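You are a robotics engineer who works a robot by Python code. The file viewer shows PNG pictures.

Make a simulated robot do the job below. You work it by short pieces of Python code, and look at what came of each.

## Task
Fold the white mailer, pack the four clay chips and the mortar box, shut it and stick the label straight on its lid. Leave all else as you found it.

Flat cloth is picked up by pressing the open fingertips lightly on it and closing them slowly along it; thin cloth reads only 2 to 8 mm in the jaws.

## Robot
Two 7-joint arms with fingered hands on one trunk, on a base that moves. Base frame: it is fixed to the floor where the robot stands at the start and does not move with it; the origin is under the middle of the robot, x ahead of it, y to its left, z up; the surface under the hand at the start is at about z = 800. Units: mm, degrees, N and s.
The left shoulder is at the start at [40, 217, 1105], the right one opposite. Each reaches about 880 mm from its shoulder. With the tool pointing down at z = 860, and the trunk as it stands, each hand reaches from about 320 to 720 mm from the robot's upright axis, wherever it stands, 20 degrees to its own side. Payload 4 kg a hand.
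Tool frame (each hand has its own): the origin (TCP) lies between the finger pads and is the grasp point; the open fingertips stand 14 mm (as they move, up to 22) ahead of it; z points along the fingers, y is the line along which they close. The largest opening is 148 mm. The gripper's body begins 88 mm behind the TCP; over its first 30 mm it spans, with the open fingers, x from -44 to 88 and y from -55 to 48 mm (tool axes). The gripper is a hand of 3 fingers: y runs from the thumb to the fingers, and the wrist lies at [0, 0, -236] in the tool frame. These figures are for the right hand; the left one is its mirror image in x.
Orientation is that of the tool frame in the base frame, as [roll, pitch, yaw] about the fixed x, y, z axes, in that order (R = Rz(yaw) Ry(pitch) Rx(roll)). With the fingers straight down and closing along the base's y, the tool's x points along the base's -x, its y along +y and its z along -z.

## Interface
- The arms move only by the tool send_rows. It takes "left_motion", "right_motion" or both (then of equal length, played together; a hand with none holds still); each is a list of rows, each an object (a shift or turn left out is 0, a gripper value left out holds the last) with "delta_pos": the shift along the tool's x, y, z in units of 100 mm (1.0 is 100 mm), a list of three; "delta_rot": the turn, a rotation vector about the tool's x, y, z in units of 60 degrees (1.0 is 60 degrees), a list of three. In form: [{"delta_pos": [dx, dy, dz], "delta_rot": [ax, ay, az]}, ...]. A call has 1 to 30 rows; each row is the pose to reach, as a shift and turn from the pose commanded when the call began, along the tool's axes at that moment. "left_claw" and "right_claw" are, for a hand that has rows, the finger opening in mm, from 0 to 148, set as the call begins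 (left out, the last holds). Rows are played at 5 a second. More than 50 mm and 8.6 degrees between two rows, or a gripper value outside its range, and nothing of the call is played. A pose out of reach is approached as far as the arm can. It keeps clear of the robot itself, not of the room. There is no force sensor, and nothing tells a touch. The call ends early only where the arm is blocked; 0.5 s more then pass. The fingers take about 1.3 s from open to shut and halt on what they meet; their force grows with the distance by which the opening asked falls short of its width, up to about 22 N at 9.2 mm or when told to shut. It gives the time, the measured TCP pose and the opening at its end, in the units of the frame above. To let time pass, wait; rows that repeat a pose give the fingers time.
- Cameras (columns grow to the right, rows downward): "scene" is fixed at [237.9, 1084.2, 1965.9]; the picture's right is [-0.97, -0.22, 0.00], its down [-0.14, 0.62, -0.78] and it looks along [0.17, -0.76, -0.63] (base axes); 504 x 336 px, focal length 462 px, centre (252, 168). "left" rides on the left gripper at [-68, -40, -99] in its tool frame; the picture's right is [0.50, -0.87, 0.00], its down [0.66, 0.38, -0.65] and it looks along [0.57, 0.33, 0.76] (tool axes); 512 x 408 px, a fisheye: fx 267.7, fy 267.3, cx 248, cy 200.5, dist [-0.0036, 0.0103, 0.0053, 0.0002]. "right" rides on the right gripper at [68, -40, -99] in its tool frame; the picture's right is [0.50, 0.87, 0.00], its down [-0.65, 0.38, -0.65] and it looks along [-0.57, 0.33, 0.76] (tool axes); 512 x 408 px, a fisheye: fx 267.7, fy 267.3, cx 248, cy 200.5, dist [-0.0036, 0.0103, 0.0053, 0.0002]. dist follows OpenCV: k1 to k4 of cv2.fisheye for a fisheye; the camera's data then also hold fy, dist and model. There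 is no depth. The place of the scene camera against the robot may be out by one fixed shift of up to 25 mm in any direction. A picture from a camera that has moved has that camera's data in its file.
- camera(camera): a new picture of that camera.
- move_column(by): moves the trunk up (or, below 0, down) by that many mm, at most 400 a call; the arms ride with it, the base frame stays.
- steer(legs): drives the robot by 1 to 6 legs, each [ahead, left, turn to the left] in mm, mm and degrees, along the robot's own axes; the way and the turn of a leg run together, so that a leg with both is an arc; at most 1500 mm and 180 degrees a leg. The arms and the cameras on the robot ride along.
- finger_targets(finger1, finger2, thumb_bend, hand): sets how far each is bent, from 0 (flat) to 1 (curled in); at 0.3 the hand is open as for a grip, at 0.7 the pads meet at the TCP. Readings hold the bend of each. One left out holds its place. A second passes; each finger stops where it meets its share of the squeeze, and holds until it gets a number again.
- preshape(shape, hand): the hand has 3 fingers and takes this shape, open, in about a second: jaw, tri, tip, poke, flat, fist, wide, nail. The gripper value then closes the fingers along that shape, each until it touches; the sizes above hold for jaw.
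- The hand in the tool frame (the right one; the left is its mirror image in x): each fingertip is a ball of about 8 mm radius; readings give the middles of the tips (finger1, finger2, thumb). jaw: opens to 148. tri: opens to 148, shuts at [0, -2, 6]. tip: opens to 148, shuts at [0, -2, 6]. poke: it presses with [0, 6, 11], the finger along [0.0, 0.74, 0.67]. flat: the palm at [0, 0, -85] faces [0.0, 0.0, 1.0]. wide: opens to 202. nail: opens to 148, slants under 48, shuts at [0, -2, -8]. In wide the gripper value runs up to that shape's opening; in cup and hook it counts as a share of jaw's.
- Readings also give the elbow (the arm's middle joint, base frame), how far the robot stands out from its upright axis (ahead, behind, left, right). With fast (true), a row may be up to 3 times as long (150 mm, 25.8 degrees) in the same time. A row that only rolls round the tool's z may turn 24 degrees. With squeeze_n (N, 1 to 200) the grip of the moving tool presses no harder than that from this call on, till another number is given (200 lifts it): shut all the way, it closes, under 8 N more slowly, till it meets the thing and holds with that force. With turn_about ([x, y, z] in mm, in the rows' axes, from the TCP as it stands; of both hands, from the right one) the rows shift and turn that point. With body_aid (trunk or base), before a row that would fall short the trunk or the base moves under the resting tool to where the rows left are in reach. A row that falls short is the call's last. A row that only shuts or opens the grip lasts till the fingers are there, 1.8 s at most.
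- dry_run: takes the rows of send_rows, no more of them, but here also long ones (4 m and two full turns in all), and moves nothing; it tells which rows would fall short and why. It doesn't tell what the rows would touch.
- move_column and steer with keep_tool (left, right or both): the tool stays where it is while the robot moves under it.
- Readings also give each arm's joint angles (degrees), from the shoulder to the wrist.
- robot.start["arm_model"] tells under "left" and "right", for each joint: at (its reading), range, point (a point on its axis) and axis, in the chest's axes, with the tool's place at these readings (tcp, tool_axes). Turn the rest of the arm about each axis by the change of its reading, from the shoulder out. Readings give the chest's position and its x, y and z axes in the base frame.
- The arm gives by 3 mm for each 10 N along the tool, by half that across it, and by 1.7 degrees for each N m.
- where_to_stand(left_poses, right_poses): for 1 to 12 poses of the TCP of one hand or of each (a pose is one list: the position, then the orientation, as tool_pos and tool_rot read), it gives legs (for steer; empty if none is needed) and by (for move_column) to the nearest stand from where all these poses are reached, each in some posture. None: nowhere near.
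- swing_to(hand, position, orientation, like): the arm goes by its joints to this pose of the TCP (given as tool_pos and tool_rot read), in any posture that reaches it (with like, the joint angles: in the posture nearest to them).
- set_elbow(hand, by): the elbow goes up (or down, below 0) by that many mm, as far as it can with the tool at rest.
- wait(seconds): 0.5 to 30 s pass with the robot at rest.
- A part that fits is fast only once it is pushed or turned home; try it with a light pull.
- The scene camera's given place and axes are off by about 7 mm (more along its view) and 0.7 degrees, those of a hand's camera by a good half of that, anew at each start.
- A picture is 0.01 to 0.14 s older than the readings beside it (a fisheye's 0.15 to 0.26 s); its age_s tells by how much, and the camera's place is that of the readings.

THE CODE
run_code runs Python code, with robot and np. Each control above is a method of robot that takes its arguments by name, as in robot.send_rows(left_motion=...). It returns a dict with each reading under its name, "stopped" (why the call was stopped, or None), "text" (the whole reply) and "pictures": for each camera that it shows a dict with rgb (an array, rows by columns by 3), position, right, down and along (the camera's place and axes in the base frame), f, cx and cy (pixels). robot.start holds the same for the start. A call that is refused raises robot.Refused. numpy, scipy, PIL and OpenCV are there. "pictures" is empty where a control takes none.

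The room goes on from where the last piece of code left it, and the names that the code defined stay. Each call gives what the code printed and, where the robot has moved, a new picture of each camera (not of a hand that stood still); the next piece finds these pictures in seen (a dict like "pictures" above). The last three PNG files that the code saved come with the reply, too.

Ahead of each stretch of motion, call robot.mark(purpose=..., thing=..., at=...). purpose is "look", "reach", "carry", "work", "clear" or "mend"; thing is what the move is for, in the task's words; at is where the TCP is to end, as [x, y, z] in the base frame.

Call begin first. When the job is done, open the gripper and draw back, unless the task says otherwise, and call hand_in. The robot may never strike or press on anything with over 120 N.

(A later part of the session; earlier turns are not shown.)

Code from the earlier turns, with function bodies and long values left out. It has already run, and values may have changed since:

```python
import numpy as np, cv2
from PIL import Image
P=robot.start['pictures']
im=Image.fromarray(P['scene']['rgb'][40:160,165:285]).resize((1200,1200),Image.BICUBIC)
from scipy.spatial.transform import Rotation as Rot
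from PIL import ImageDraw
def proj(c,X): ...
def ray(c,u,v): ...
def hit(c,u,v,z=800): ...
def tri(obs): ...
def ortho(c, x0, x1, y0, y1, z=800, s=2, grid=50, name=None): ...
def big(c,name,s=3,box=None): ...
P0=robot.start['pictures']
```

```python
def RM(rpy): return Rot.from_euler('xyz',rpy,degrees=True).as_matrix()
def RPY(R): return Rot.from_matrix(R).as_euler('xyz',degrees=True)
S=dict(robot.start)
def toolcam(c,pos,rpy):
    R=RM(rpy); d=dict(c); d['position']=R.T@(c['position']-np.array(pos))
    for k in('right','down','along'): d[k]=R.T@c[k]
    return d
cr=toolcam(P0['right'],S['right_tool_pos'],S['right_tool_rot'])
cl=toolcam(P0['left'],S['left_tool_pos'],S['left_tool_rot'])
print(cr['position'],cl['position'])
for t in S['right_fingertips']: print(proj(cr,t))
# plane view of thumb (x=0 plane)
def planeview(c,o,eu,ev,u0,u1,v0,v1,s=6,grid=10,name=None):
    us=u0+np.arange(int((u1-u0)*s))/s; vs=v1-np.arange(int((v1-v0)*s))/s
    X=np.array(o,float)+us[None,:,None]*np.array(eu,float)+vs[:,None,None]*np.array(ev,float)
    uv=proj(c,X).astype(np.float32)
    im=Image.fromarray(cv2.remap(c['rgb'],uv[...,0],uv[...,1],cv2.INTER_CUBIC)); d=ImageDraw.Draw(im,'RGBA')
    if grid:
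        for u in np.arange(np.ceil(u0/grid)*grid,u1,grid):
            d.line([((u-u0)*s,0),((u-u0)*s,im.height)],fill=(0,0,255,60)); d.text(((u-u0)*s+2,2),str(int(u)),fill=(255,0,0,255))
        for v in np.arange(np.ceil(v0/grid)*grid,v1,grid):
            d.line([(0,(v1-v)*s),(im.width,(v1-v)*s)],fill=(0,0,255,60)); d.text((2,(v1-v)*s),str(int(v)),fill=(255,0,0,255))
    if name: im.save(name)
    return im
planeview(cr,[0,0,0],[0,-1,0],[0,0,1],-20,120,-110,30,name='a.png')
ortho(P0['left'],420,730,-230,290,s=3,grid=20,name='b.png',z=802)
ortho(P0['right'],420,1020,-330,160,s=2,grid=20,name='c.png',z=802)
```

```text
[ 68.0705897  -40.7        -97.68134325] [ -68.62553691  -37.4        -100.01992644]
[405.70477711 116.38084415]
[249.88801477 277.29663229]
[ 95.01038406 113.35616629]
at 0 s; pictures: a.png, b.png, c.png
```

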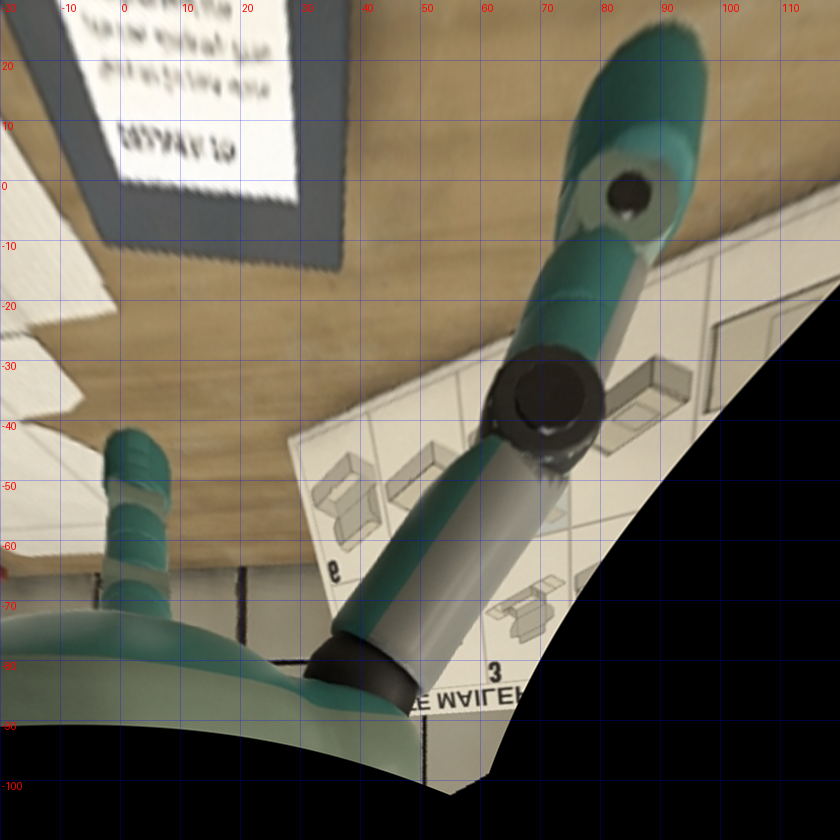

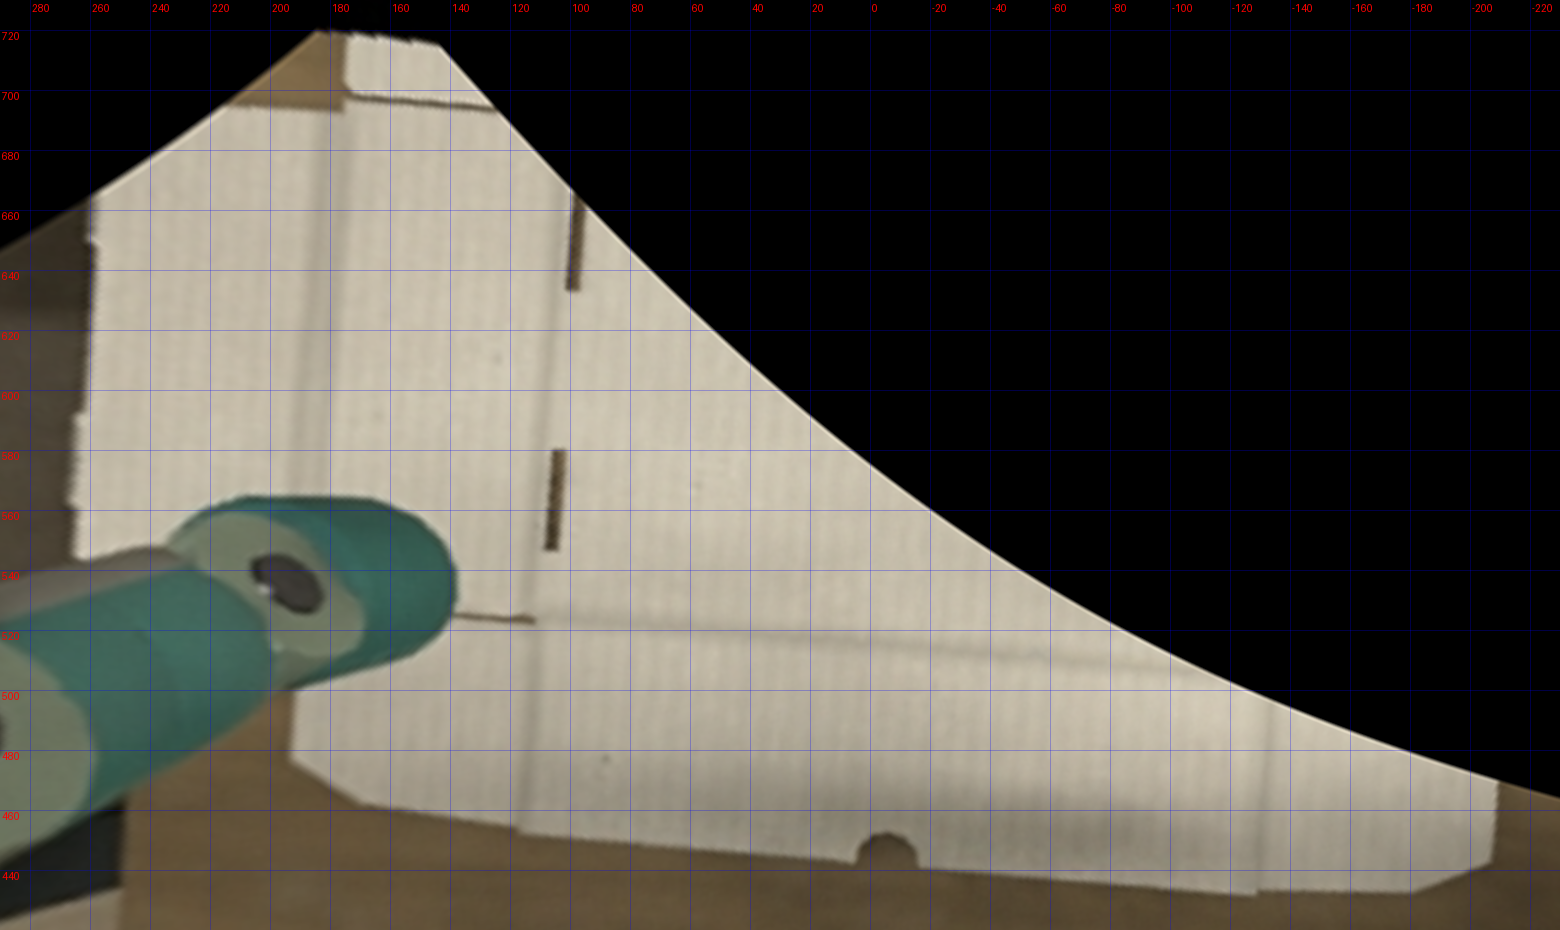

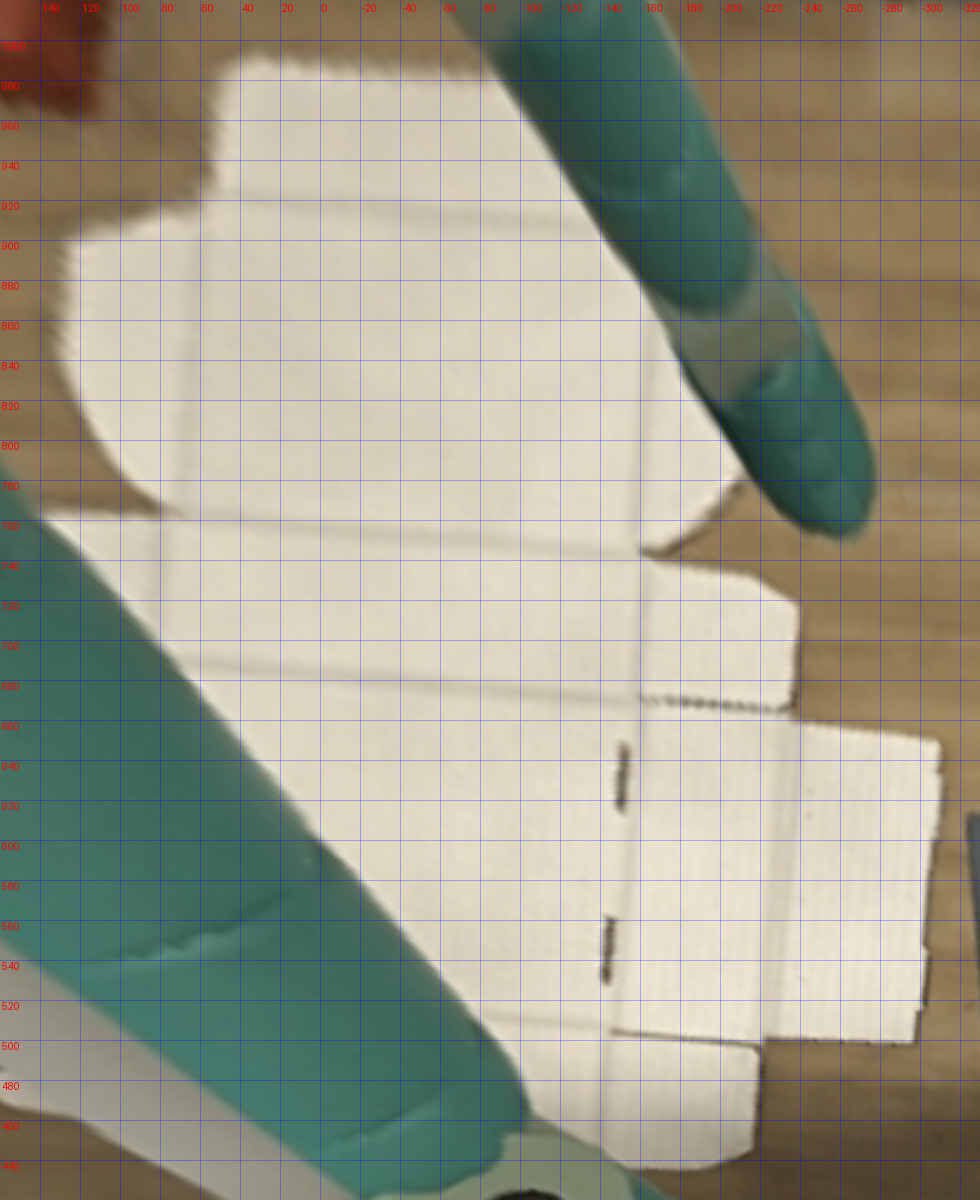

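```python
sc=P0['scene']; rc=P0['right']
print('BL',tri([(sc,207.8,148.5),(rc,177.5,243.5)]))
BL=hit(rc,177.5,243.5,802); BR=hit(rc,11.5,80,802); print(BL,BR,np.linalg.norm(BR-BL))
e=(BR-BL)/np.linalg.norm(BR-BL)
BLs=hit(sc,207.8,148.5,802)
d=ray(sc,177.5,82.8); t=((BLs-sc['position'])@e)/(d@e); TL=sc['position']+t*d; print('TL',TL,np.linalg.norm(TL-BLs))
up=(TL-BLs)/np.linalg.norm(TL-BLs)
planeview(sc,BLs,e,up,-10,450,-10,330,s=3,grid=0,name='a.png')
planeview(rc,BL,e,up,-10,450,-10,330,s=3,grid=0,name='b.png')
print('label near right',tri([(sc,288.5,137.2),(rc,230.5,83.5)]))
print('label near left',tri([(sc,287.8,148),(rc,298,113.5)]))
```

```text
BL (array([ 774.00970415, -406.79290717,  792.66113272]), [np.float64(1.9465190601658573), np.float64(1.9465190601661397)])
[ 765.29445571 -409.31112345  802.        ] [ 570.13251452 -781.13956079  802.        ] 419.9340068440282
TL [ 900.36302298 -462.07988956 1058.71561287] 297.1189137506084
label near right (array([ 435.15162424, -464.18308751,  861.57615044]), [np.float64(4.250249580544329), np.float64(4.2502495805442795)])
label near left (array([ 426.21716809, -386.99240879,  864.32109835]), [np.float64(3.225700887411901), np.float64(3.2257008874119757)])
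at 0 s; pictures: a.png, b.png
```

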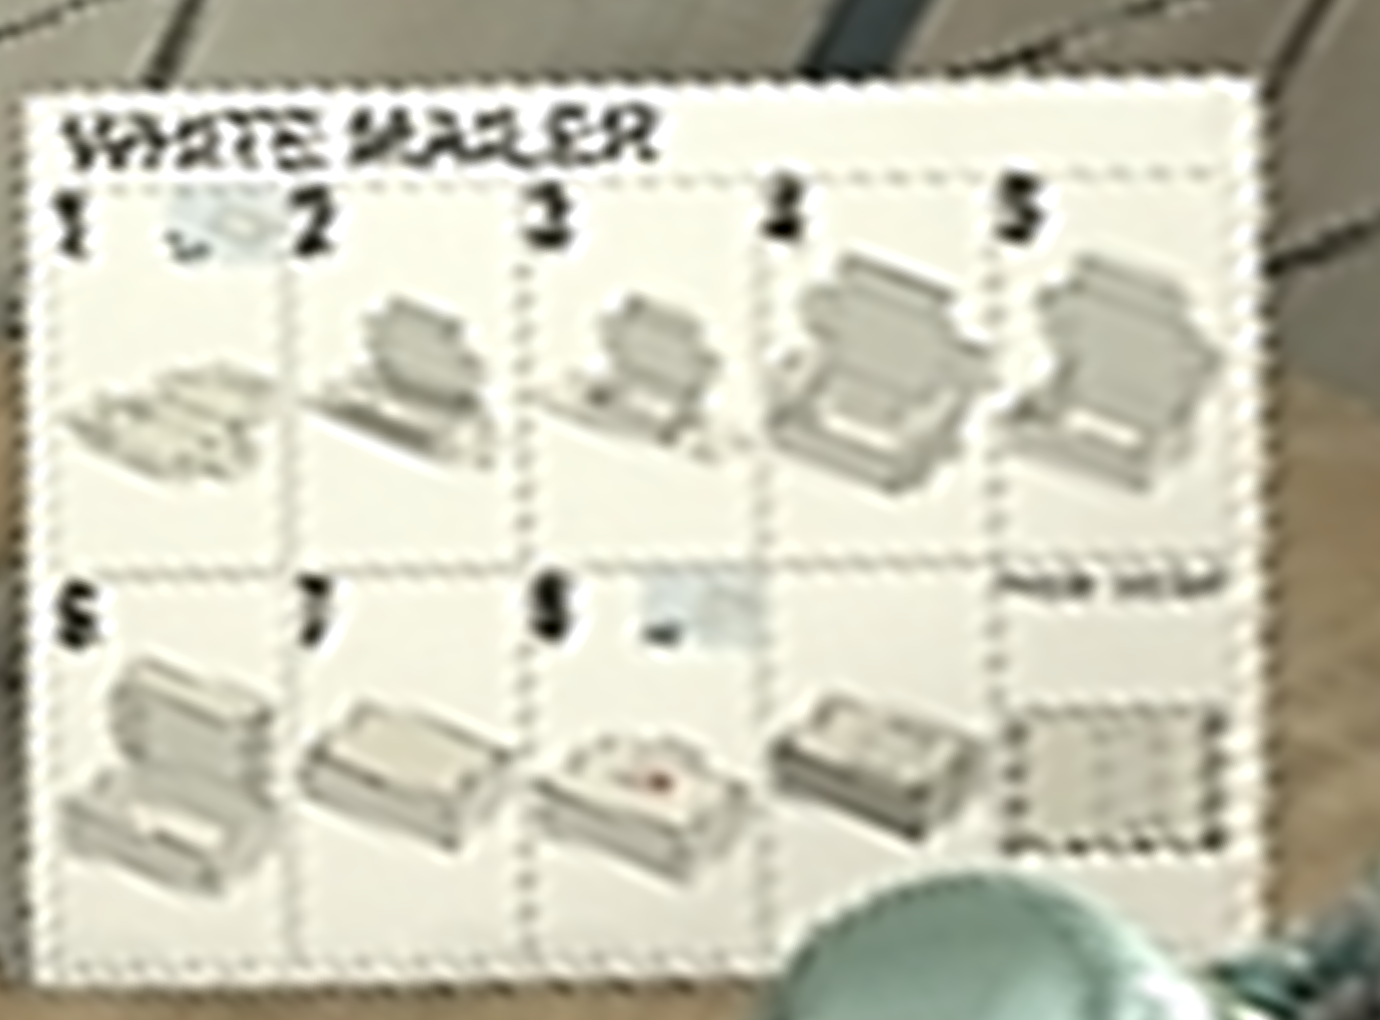

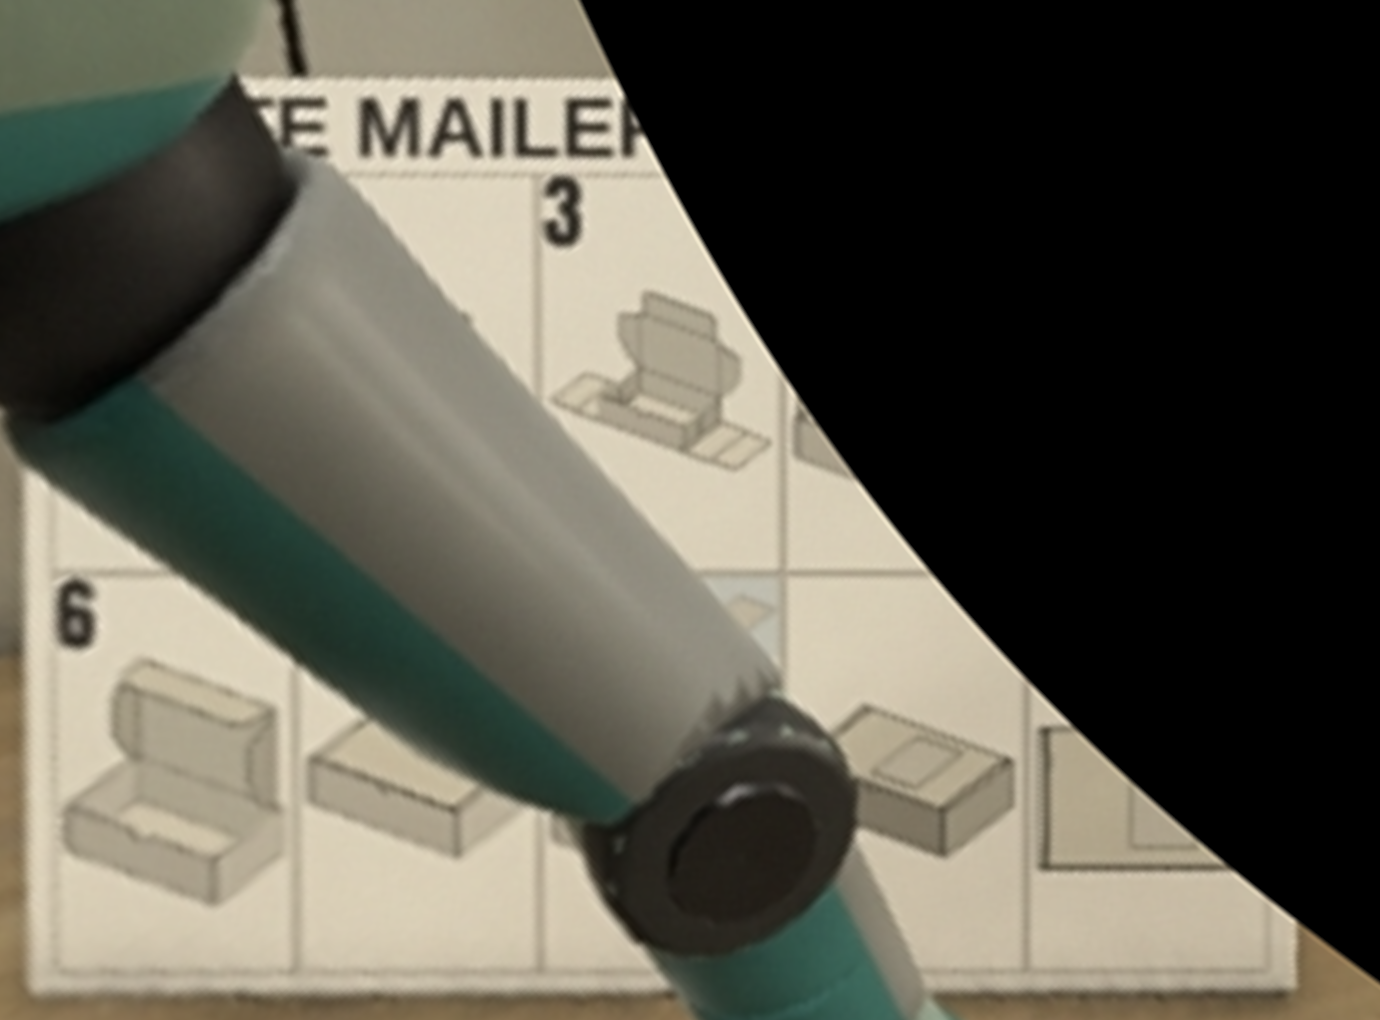

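```python
from scipy.spatial.transform import Slerp
A=np.array
def unit(v): v=A(v,float); return v/np.linalg.norm(v)
def rot(ax,deg): return Rot.from_rotvec(unit(ax)*np.radians(deg)).as_matrix()
X_,Y_,Z_=np.eye(3)
def down(az):
    # tool z down, tool +y at azimuth az (deg from base +x)
    y=A([np.cos(np.radians(az)),np.sin(np.radians(az)),0]); z=-Z_
    return np.stack([np.cross(y,z),y,z],1)
CMD={h:(A(S[h+'_tool_pos'],float),RM(S[h+'_tool_rot'])) for h in('left','right')}
def upd(r):
    for k,v in r.items():
        if k not in('pictures',): S[k]=v
    return r
def meas(h): return A(S[h+'_tool_pos'],float),RM(S[h+'_tool_rot'])
def tips(h):
    p,R=meas(h); return A(S[h+'_fingertips'])@R.T+p
def ang(R1,R2): return np.degrees(Rot.from_matrix(R1.T@R2).magnitude())
def sample(h,wps,step=40,dstep=8,n=None,ease=False,start=None):
    pts=[start or CMD[h]]+[(A(p,float),R) for p,R in wps]
    L=[max(np.linalg.norm(b[0]-a[0])/step,ang(a[1],b[1])/dstep,1e-6) for a,b in zip(pts,pts[1:])]
    cum=np.r_[0,np.cumsum(L)]
    if n is None: n=max(1,int(np.ceil(cum[-1]-1e-6)))+(1 if ease and cum[-1]>2 else 0)
    sl=Slerp(cum,Rot.from_matrix([q[1] for q in pts])); Pp=A([q[0] for q in pts])
    f=np.arange(1,n+1)/n
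    if ease and n>2:
        w=np.ones(n); w[0]=0.6; w[-1]=0.4; f=np.cumsum(w)/w.sum()
    ts=np.minimum(f*cum[-1],cum[-1])
    return [(A([np.interp(t,cum,Pp[:,i]) for i in range(3)]),sl(t).as_matrix()) for t in ts]
def torows(h,poses):
    p0,R0=CMD[h]
    return [dict(delta_pos=[float(x) for x in R0.T@(p-p0)/100],delta_rot=[float(x) for x in np.degrees(Rot.from_matrix(R0.T@R).as_rotvec())/60]) for p,R in poses]
def status(hs=('left','right')):
    for h in hs:
        p,R=meas(h); print(h,'pos',p,'err',np.round(p-CMD[h][0],1),'angerr %.1f'%ang(R,CMD[h][1]),'open',S[h+'_opening'],'bend',S[h+'_bend'],'q',S[h+'_joint angles'],'elb',S[h+'_elbow'])
def play(left=None,right=None,dry=False,quiet=False,**kw):
    n=max(len(left or []),len(right or [])); a={}
    ps={}
    for h,q in(('left',left),('right',right)):
        if q: q=list(q)+[q[-1]]*(n-len(q)); ps[h]=q; a[h+'_motion']=torows(h,q)
    if dry:
        r=robot.dry_run(**a); print(r['text']); return r
    r=upd(robot.send_rows(**a,**kw))
    for h in ps: CMD[h]=ps[h][-1]
    if r['stopped']: print('STOPPED',r['stopped']); print(r['text'][:600])
    else:
        extra=[l for l in r['text'].split('\n') if not any(l.startswith(k) for k in('t:','left_','right_','trunk','robot x','stands','chest'))]
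        if extra and not quiet: print(extra)
    if not quiet: status(ps.keys())
    return r
def go(left=None,right=None,step=40,dstep=8,ease=True,**kw):
    n=max(len(sample(h,w,step,dstep,ease=ease)) for h,w in(('left',left),('right',right)) if w)
    return play(left and sample('left',left,step,dstep,n,ease),right and sample('right',right,step,dstep,n,ease),**kw)
# arm model
AM=robot.start['arm_model']
def fk(h,q,chest=None):
    m=AM[h]; Rw=np.eye(3); t=np.zeros(3); pts=[]
    for i in range(7):
        pt=A(m['point'][i]); pts.append(Rw@pt+t)
        Ri=rot(m['axis'][i],q[i]-m['at'][i]); t=t+Rw@(pt-Ri@pt); Rw=Rw@Ri
    p=Rw@A(m['tcp'])+t; R=Rw@A(m['tool_axes']).T
    C=A(S['chest axes']).T; c=A(S['chest position']) if chest is None else A(chest,float)
    return C@p+c,C@R,A(pts)@C.T+c
for h in('left','right'):
    p,R,pts=fk(h,S[h+'_joint angles']); print(p,RPY(R),pts[3])
# box frame
BOX=dict(c=A([599.3,-16.5,800.]),yaw=-4.4)
def RB(): return rot(Z_,BOX['yaw'])
def B(u,v,w=0): return BOX['c']+RB()@A([u,v,w],float)
def toB(p): return (A(p,float)-BOX['c'])@RB()
for az in(90,45,0,-4.4,-45,-90,180):
    print('left az',az); go(left=[(B(-10,70,60),down(az))],dry=True)
go(right=[(B(-175,-70,80),down(-4.4))],dry=True)
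```

```text
[447.55842455 -24.89603539 996.34481728] [-179.95656399    0.21774661 -179.95073597] [ 392.67229873  247.88476822 1202.42126489]
[ 421.54385793 -445.7910684  1034.64522852] [-179.99030103    0.20254171 -179.98298185] [ 397.18067571 -181.44612915 1182.71547509]
left az 90
every row is in reach
left fingertips at the last pose, as now bent (base frame): [[665.0, 96.0, 856.0], [523.0, 96.0, 855.0], [594.0, -27.0, 855.0]]
left az 45
every row is in reach
left fingertips at the last pose, as now bent (base frame): [[673.0, 34.0, 856.0], [573.0, 134.0, 855.0], [536.0, -3.0, 855.0]]
left az 0
every row is in reach
left fingertips at the last pose, as now bent (base frame): [[635.0, -16.0, 855.0], [635.0, 126.0, 855.0], [512.0, 55.0, 855.0]]
left az -4.4
every row is in reach
left fingertips at the last pose, as now bent (base frame): [[630.0, -19.0, 855.0], [640.0, 123.0, 855.0], [512.0, 61.0, 855.0]]
left az -45
left hand would fall short: row 15, 16, 17, 18 (row 15: joint 7 at its end (1 is at the shoulder); short by 5.0 mm and 3.0 degrees; another posture of the arm reaches the last pose; with body_aid the robot looks for a place from which the rows are in reach)
left fingertips at the last pose, as now bent (base frame): [[573.0, -24.0, 855.0], [673.0, 76.0, 856.0], [536.0, 113.0, 855.0]]
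left az -90
left hand would fall short: row 16, 17, 18, 19, 20, 21, 22, 23, 24 (row 16: joint 7 at its end (1 is at the shoulder); short by 4.0 mm and 4.0 degrees; another posture of the arm reaches the last pose; with body_aid the robot looks for a place from which the rows are in reach)
left fingertips at the last pose, as now bent (base frame): [[523.0, 14.0, 855.0], [665.0, 14.0, 856.0], [594.0, 137.0, 855.0]]
left az 180
every row is in reach
left fingertips at the last pose, as now bent (base frame): [[553.0, 126.0, 855.0], [553.0, -16.0, 855.0], [676.0, 55.0, 856.0]]
right hand would fall short: row 6, 7, 8, 9, 10, 11, 12, 13 (row 6: the arm would meet the robot's body; short by 22.0 mm and 5.0 degrees; the last pose is in reach with the trunk moved by 200.0 mm; with body_aid the robot looks for a place from which the rows are in reach)
right fingertips at the last pose, as now bent (base frame): [[466.0, -5.0, 875.0], [455.0, -147.0, 875.0], [338.0, -67.0, 875.0]]
at 0 s; pictures: scene
```

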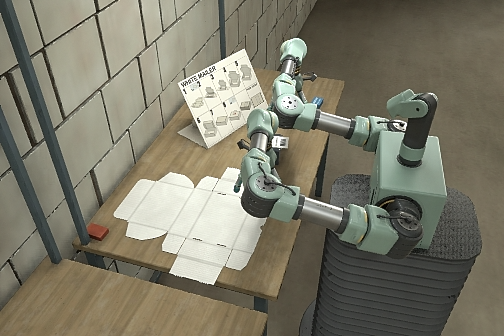

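```python
from scipy.optimize import least_squares
def ik(h,p,R,q0,wq=0.02,chest=None,elb=None):
    lo=A(AM[h]['range'])[:,0]+3; hi=A(AM[h]['range'])[:,1]-3
    q0=np.clip(A(q0,float),lo+.1,hi-.1)
    def f(q):
        pp,RR,pts=fk(h,q,chest)
        r=np.r_[pp-p,3*np.degrees(Rot.from_matrix(R.T@RR).as_rotvec()),wq*(q-q0)]
        if elb is not None: r=np.r_[r,0.02*(pts[3]-elb)]
        return r
    s=least_squares(f,q0,bounds=(lo,hi),max_nfev=60)
    return s.x,np.linalg.norm(s.fun[:6]),fk(h,s.x,chest)[2]
np.set_printoptions(precision=1,suppress=True,linewidth=170)
rng=np.random.default_rng(0)
def allik(h,p,R,n=25,chest=None,elb=None):
    lo=A(AM[h]['range'])[:,0]; hi=A(AM[h]['range'])[:,1]; out=[]
    for i in range(n):
        q,e,pts=ik(h,p,R,rng.uniform(lo,hi),0.001,chest,elb)
        if e<1 and not any(np.abs(q-o).max()<15 for o in out):
            out.append(q); print(q,'elbow',pts[3])
    return out
allik('right',B(-175,-70,60),down(-4.4))
r=go(left=[(B(-10,75,60),down(175))],right=[(B(-175,-70,80),down(-4.4))],dry=True)
print(r.keys())
r=go(left=[(B(-10,75,60),down(90))],right=[(B(-175,-70,80),down(-4.4))],dry=True)
```

```text
[  90.9   25.9  -93.2  114.5 -123.7  105.5 -120.4] elbow [ 382.1 -349.4 1109.6]
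[ 112.9   19.4 -122.1  114.4  -97.7   70.7 -109.4] elbow [ 371.9 -314.  1228.5]
[  88.3   26.   -89.7  114.5  123.8 -109.8  128.3] elbow [ 381.9 -349.7 1095.4]
[  67.    21.1  -62.   114.5  143.3 -155.3  155.9] elbow [ 368.7 -323.   981.9]
[  73.8   23.8  -71.   114.5  132.5 -136.4  142.7] elbow [ 375.3 -337.8 1018.5]
right hand would fall short: row 6, 7, 8, 9, 10, 11, 12, 13 (row 6: the arm would meet the robot's body; short by 22.0 mm and 5.0 degrees; the last pose is in reach with the trunk moved by 200.0 mm; with body_aid the robot looks for a place from which the rows are in reach)
left fingertips at the last pose, as now bent (base frame): [[560.0, 134.0, 855.0], [548.0, -7.0, 855.0], [676.0, 53.0, 856.0]]
right fingertips at the last pose, as now bent (base frame): [[466.0, -5.0, 875.0], [455.0, -147.0, 875.0], [338.0, -67.0, 875.0]]
dict_keys(['stopped', 'text', 'right hand would fall short', 'left fingertips at the last pose, as now bent (base frame)', 'right fingertips at the last pose, as now bent (base frame)', 'pictures'])
right hand would fall short: row 6, 7, 8, 9, 10, 11, 12, 13 (row 6: the arm would meet the robot's body; short by 22.0 mm and 5.0 degrees; the last pose is in reach with the trunk moved by 200.0 mm; with body_aid the robot looks for a place from which the rows are in reach)
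left fingertips at the last pose, as now bent (base frame): [[665.0, 101.0, 856.0], [523.0, 101.0, 855.0], [595.0, -22.0, 855.0]]
right fingertips at the last pose, as now bent (base frame): [[466.0, -5.0, 875.0], [455.0, -147.0, 875.0], [338.0, -67.0, 875.0]]
at 0 s; pictures: scene
```

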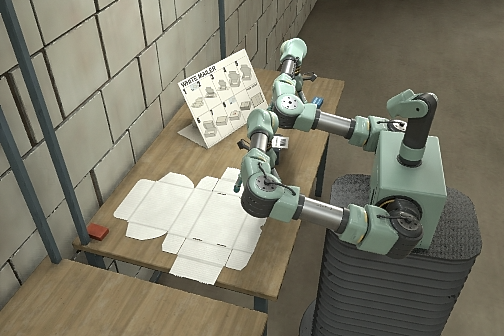

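```python
robot.mark(purpose='reach',thing='white mailer (hold its base down)',at=[float(x) for x in B(20,70,24)])
r=go(left=[(B(-10,60,110),down(88)),(B(20,70,55),down(85.6)),(B(20,70,32),down(85.6))],left_claw=75)
print(S['left_fingertips'],tips('left'),S['chest position'])
```

```text
["left joints allow a turn about the tool's z of: [90.0, -270.0]"]
left pos [626.5  54.1 832.7] err [1.9 2.3 0.7] angerr 0.5 open 74.8 bend [0.5, 0.5, 0.5] q [90.5, 7.0, -99.2, 53.3, -114.8, 99.2, -79.1] elb [406.5, 232.2, 1102.4]
[[-38.8, 22.7, 6.6], [39.0, 23.1, 5.8], [0.2, -46.0, 5.6]] [[667.   73.7 826.3]
 [589.5  80.2 826.5]
 [622.7   8.2 827.3]] [6.4, -0.8, 1104.9]
at 3 s; pictures: scene, left
```

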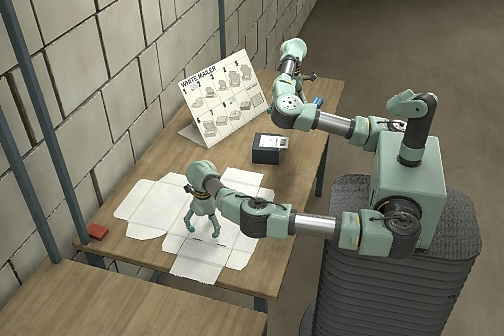

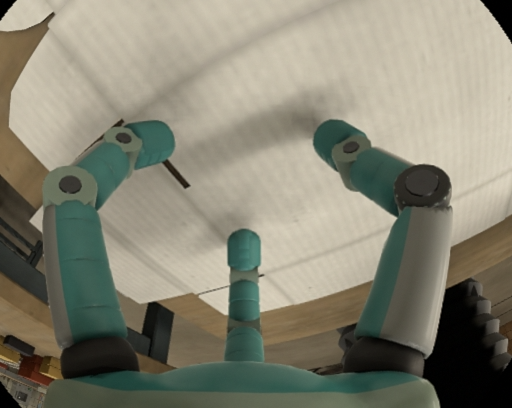

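```python
P1=dict(seen)
ortho(P1['left'],420,860,-230,290,s=3,grid=20,name='a.png',z=802)
big(P1['left'],'b.png',3)
ortho(P1['scene'],300,1050,-560,320,s=2,grid=50,name='c.png',z=802)
```

```text
at 3 s; pictures: a.png, b.png, c.png
```

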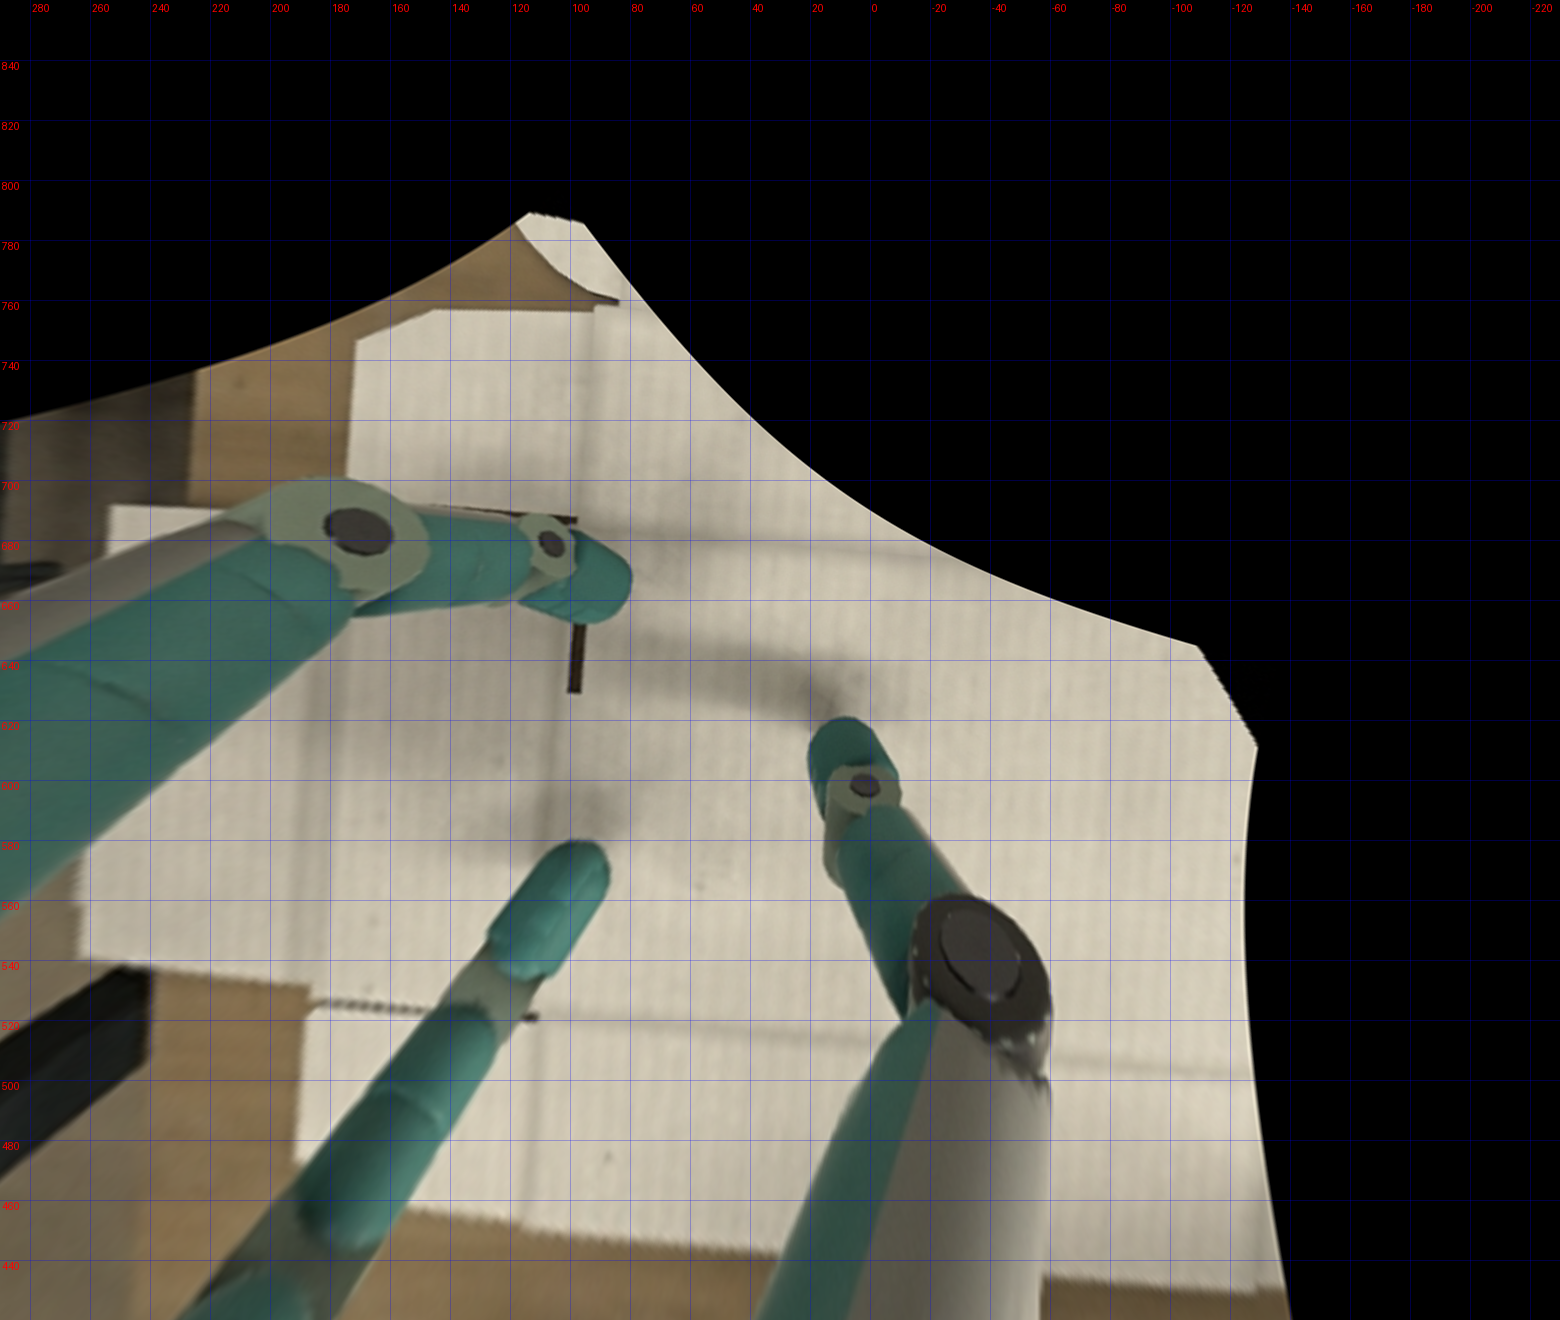

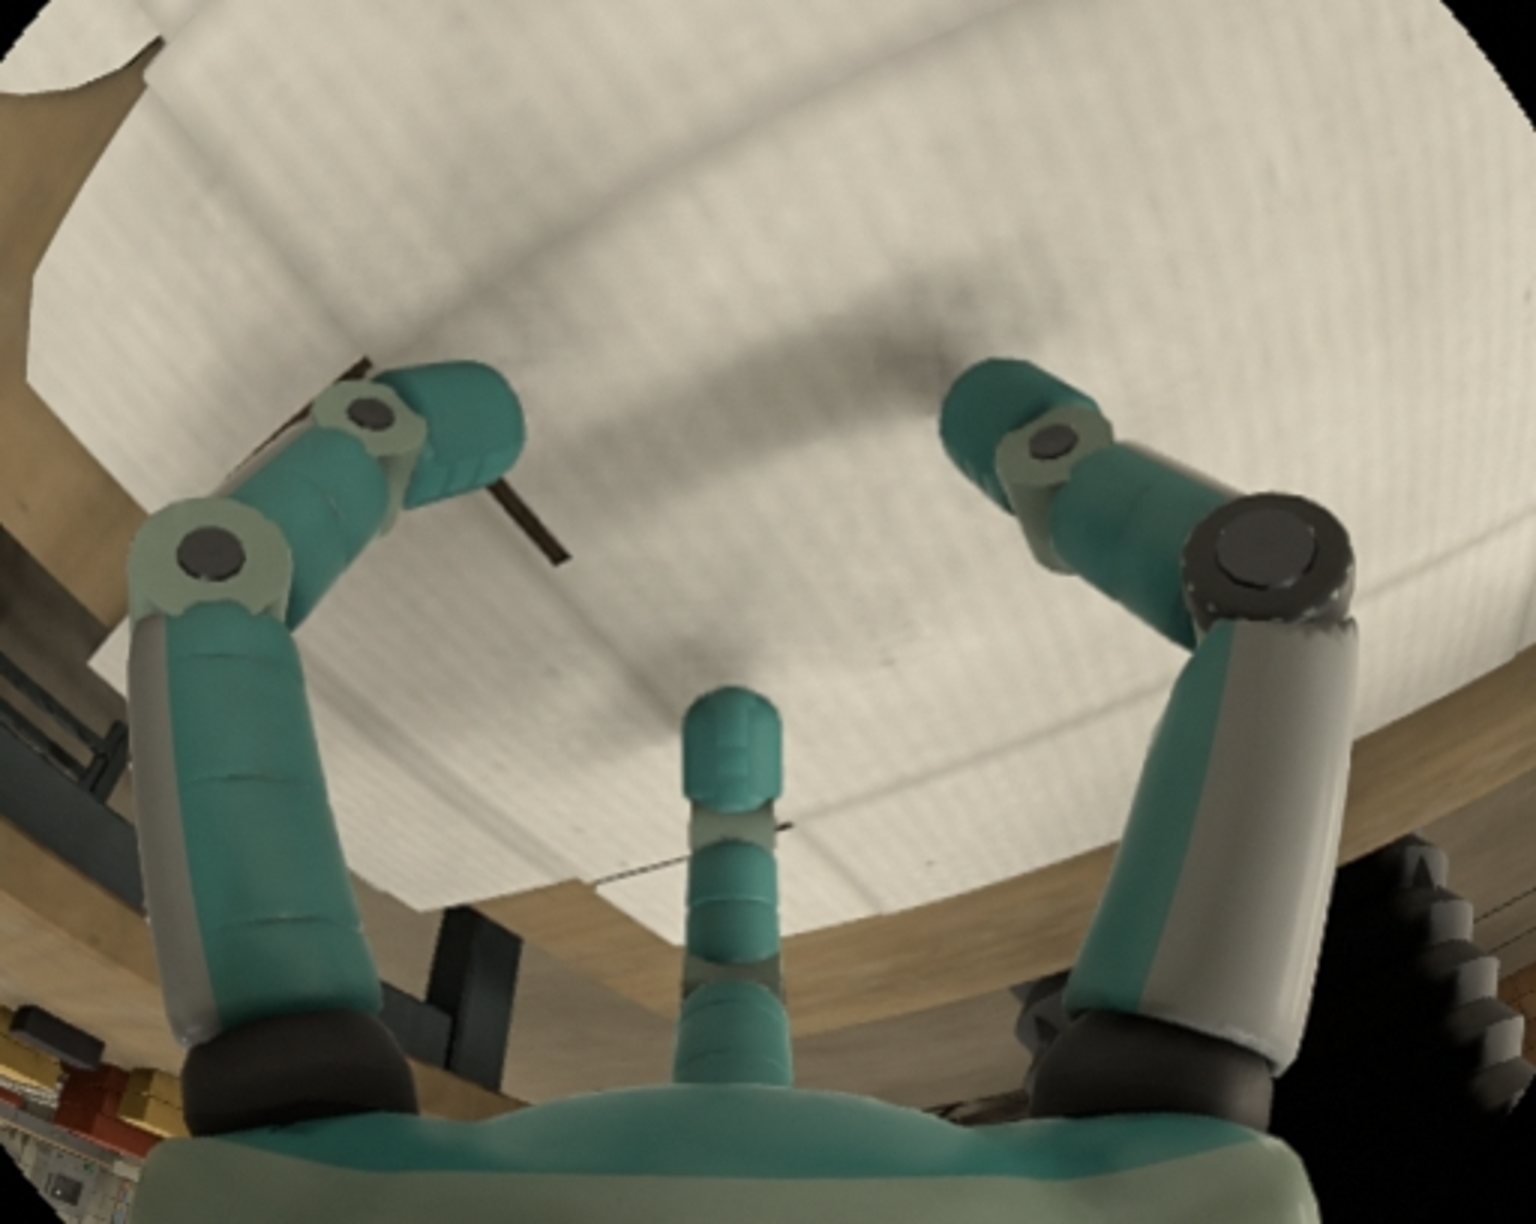

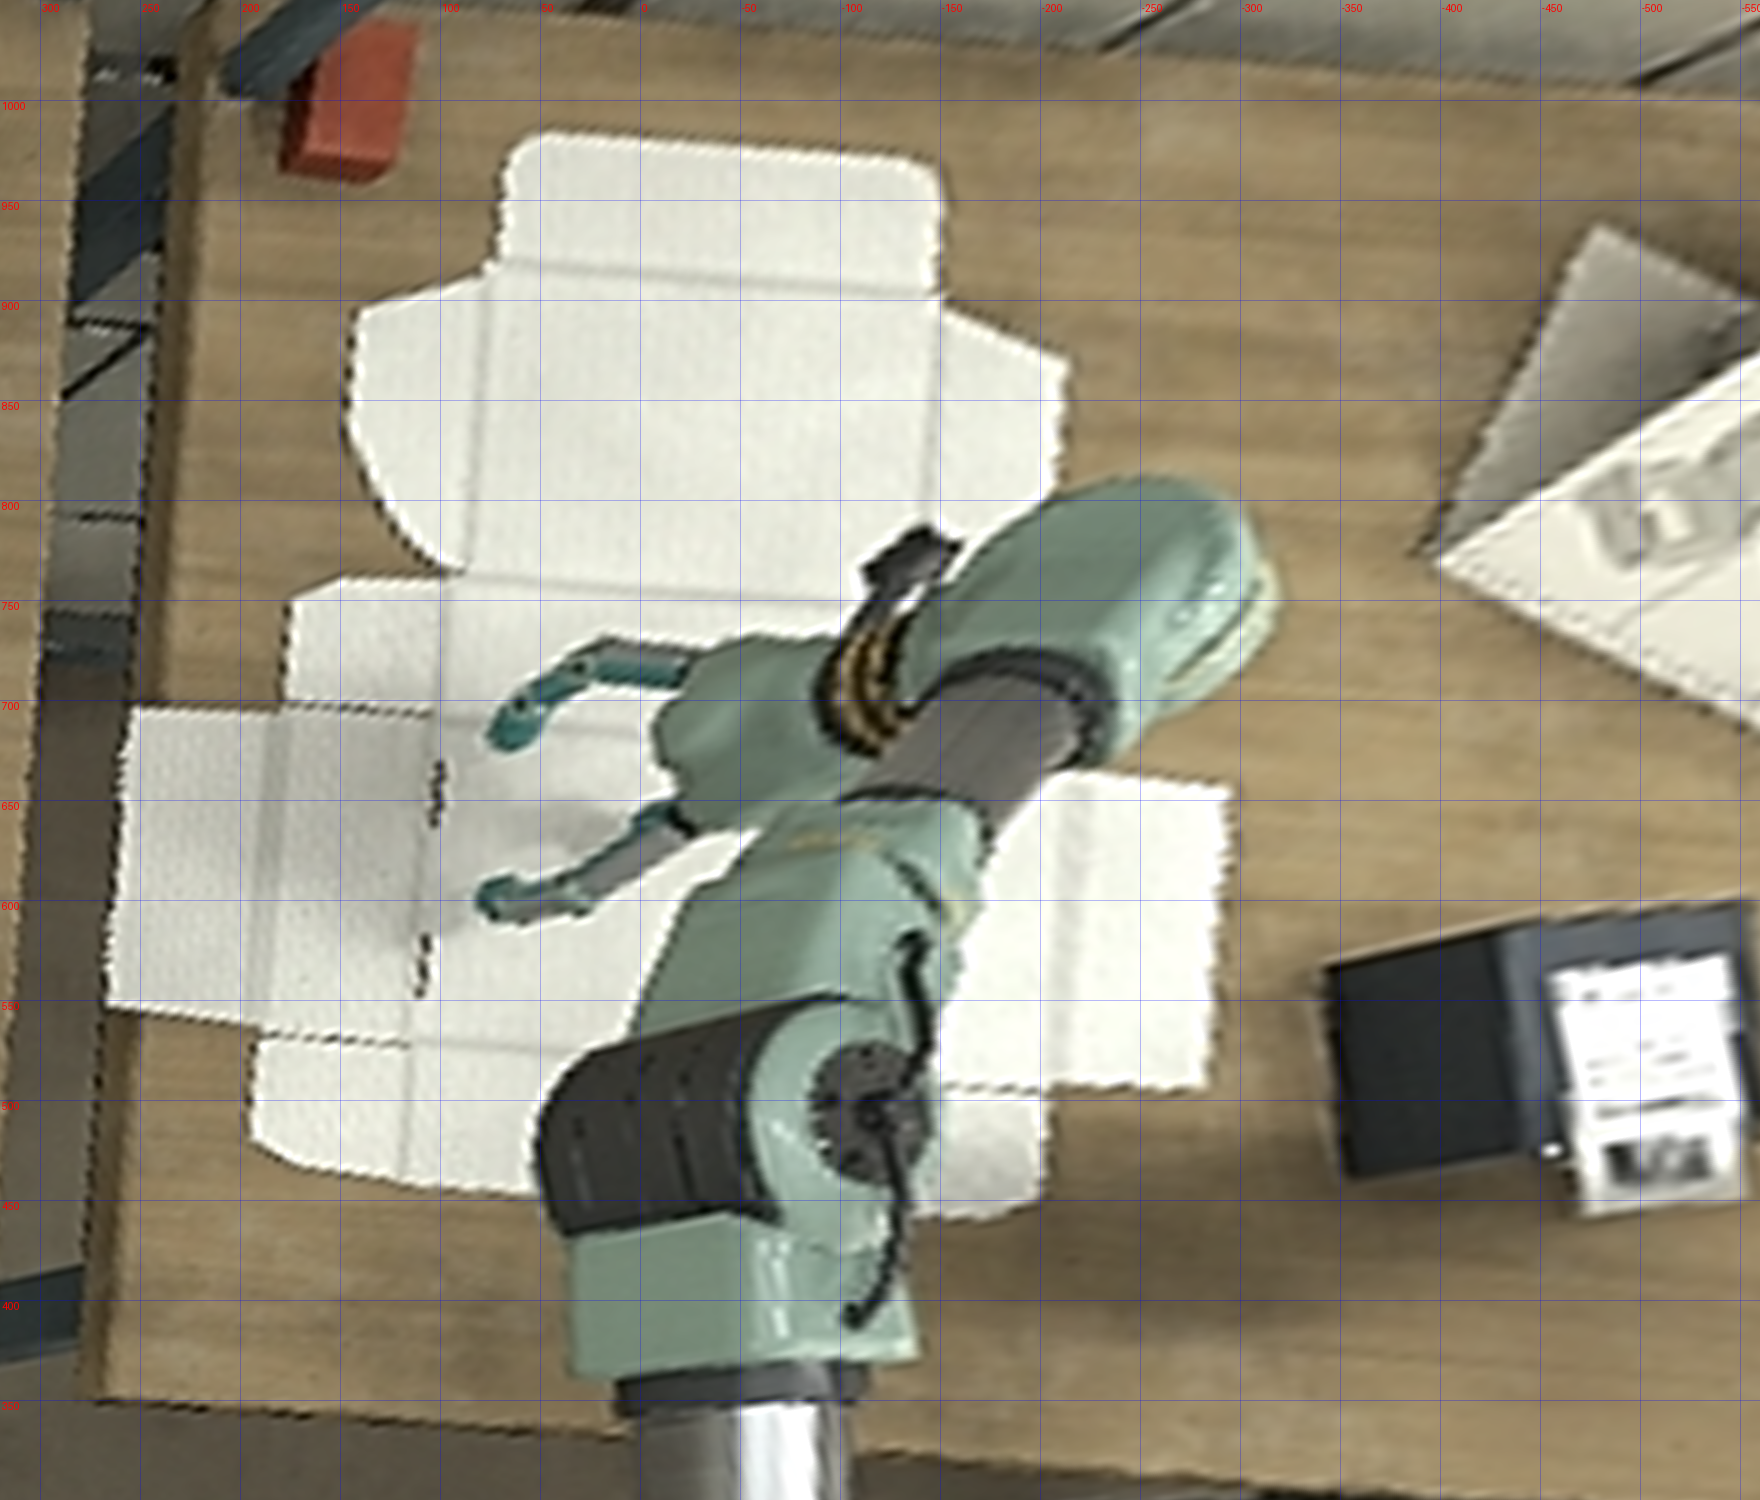

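```python
robot.mark(purpose='work',thing='white mailer (hold its base down)',at=[float(x) for x in B(20,70,11)])
r=play(left=[(B(20,70,22),down(85.6)),(B(20,70,15),down(85.6)),(B(20,70,11),down(85.6))])
print(S['left_fingertips'],tips('left'),S['left_tool_rot'])
```

```text
["left joints allow a turn about the tool's z of: [90.0, -270.0]"]
left pos [624.9  52.4 818.7] err [0.3 0.6 7.7] angerr 0.4 open 75.3 bend [0.5, 0.5, 0.5] q [89.0, 6.7, -99.5, 52.8, -115.2, 97.7, -78.4] elb [406.2, 232.1, 1093.0]
[[-39.1, 23.6, 5.1], [38.5, 22.7, 4.8], [0.2, -46.0, 5.6]] [[665.8  72.8 813.9]
 [588.4  78.1 813.8]
 [621.    6.6 812.9]] [179.8, 0.3, 175.4]
at 4 s; pictures: scene, left
```

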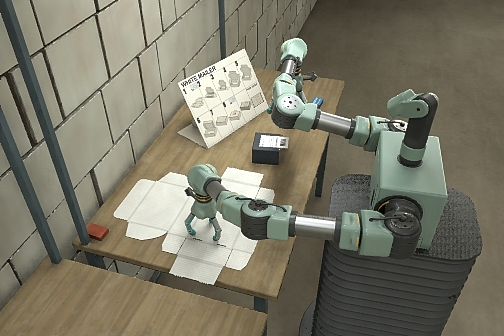

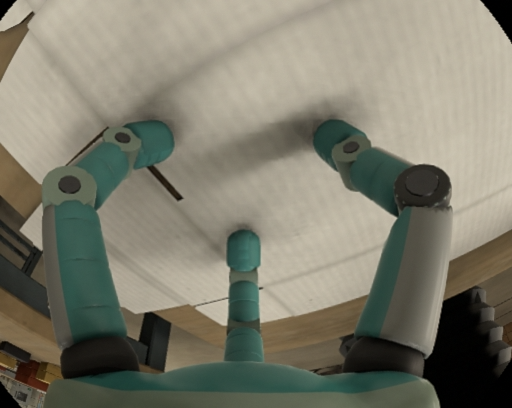

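```python
pt=B(-190,-70,150); Rt=down(-4.4)
q,e,pts=ik('right',pt,Rt,[100,22,-105,114,-110,90,-113]); print(q,e,pts[3])
robot.mark(purpose='reach',thing='white mailer (front wall)',at=[float(x) for x in pt])
try:
    r=upd(robot.swing_to(hand='right',position=[float(x) for x in pt],orientation=[float(x) for x in RPY(Rt)],like=[float(x) for x in q]))
    CMD['right']=(pt,Rt); print(r['text'])
except robot.Refused as ex: print('refused',ex)
```

```text
[ 110.6   25.2 -100.5  115.3 -103.2   97.1 -118.1] 0.002048203517183157 [ 361.6 -345.6 1220.8]
t: 11.7
left_tool_pos: [624.9, 53.7, 818.5]
left_tool_rot: [179.8, 0.0, 175.6]
left_opening: 75.3
left_shape: jaw
left_bend: [0.5, 0.5, 0.5]
left_fingertips: [[-39.5, 23.5, 6.6], [39.5, 22.1, 5.9], [0.2, -46.0, 5.6]]
left_joint angles: [88.2, 6.5, -97.8, 52.1, -117.4, 99.1, -79.3]
left_elbow: [403.0, 227.4, 1090.5]
right_tool_pos: [404.1, -72.7, 949.7]
right_tool_rot: [179.9, 0.0, 85.7]
right_opening: 148.1
right_shape: jaw
right_bend: [0.3, 0.3, 0.3]
right_fingertips: [[70.5, 41.2, 6.1], [-71.6, 41.2, 6.3], [0.7, -82.1, 6.7]]
right_joint angles: [110.1, 25.3, -99.3, 116.7, -104.2, 98.1, -116.9]
right_elbow: [364.7, -346.7, 1218.5]
trunk travel left (down, up): [-275.0, 231.0]
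robot x, y, heading: [0.4, 1.0, -0.1]
stands out: [717.0, 276.0, 301.0, 410.0]
chest position: [4.5, -0.4, 1105.6]
chest axes: [[1.0, 0.0, -0.0041], [0.0, 1.0, 0.0007], [0.0041, -0.0007, 1.0]]
at 12 s; pictures: scene, right
```

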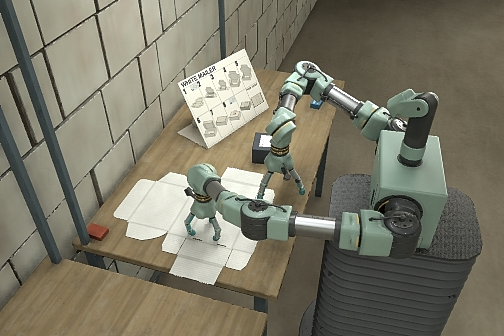

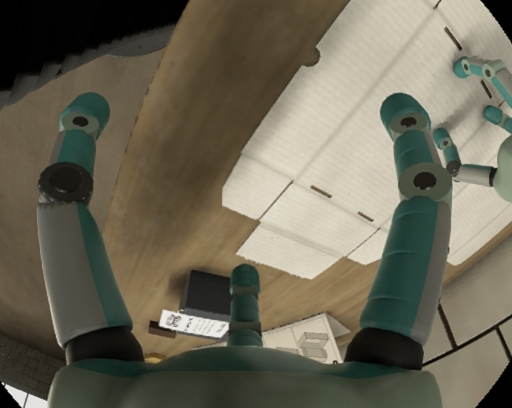

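```python
P2=dict(seen)
ortho(P2['right'],320,760,-330,180,s=3,grid=20,name='a.png',z=803)
r=upd(robot.preshape(shape='nail',hand='right'))
Rs=down(-4.4)
robot.mark(purpose='reach',thing='white mailer (front wall)',at=[float(x) for x in B(-155,-70,45)])
r=go(right=[(B(-160,-70,45),Rs)],right_claw=40)
print(S['right_fingertips'],S['right_bend'],tips('right'))
big(r['pictures']['right'],'b.png',3)
```

```text
["right joints allow a turn about the tool's z of: [320.0, -60.0]"]
right pos [434.3 -74.4 844.2] err [-0.1 -0.4 -0.8] angerr 0.1 open 88.7 bend [0.49, 0.49, 0.44] q [99.0, 24.3, -106.6, 112.2, -113.8, 89.5, -115.7] elb [380.1, -341.4, 1151.5]
[[39.6, 22.8, 5.8], [-39.6, 23.2, 7.0], [-0.6, -54.7, 5.9]] [0.49, 0.49, 0.44] [[ 460.   -36.6  838.4]
 [ 454.5 -115.6  837.2]
 [ 379.7  -70.9  838.2]]
Traceback (most recent call last):
  File "code12", line 9, in <module>
    big(r['pictures']['right'],'b.png',3)
        ~~~~~~~~~~~~~^^^^^^^^^
KeyError: 'right'
at 14 s; pictures: scene, right, a.png
```

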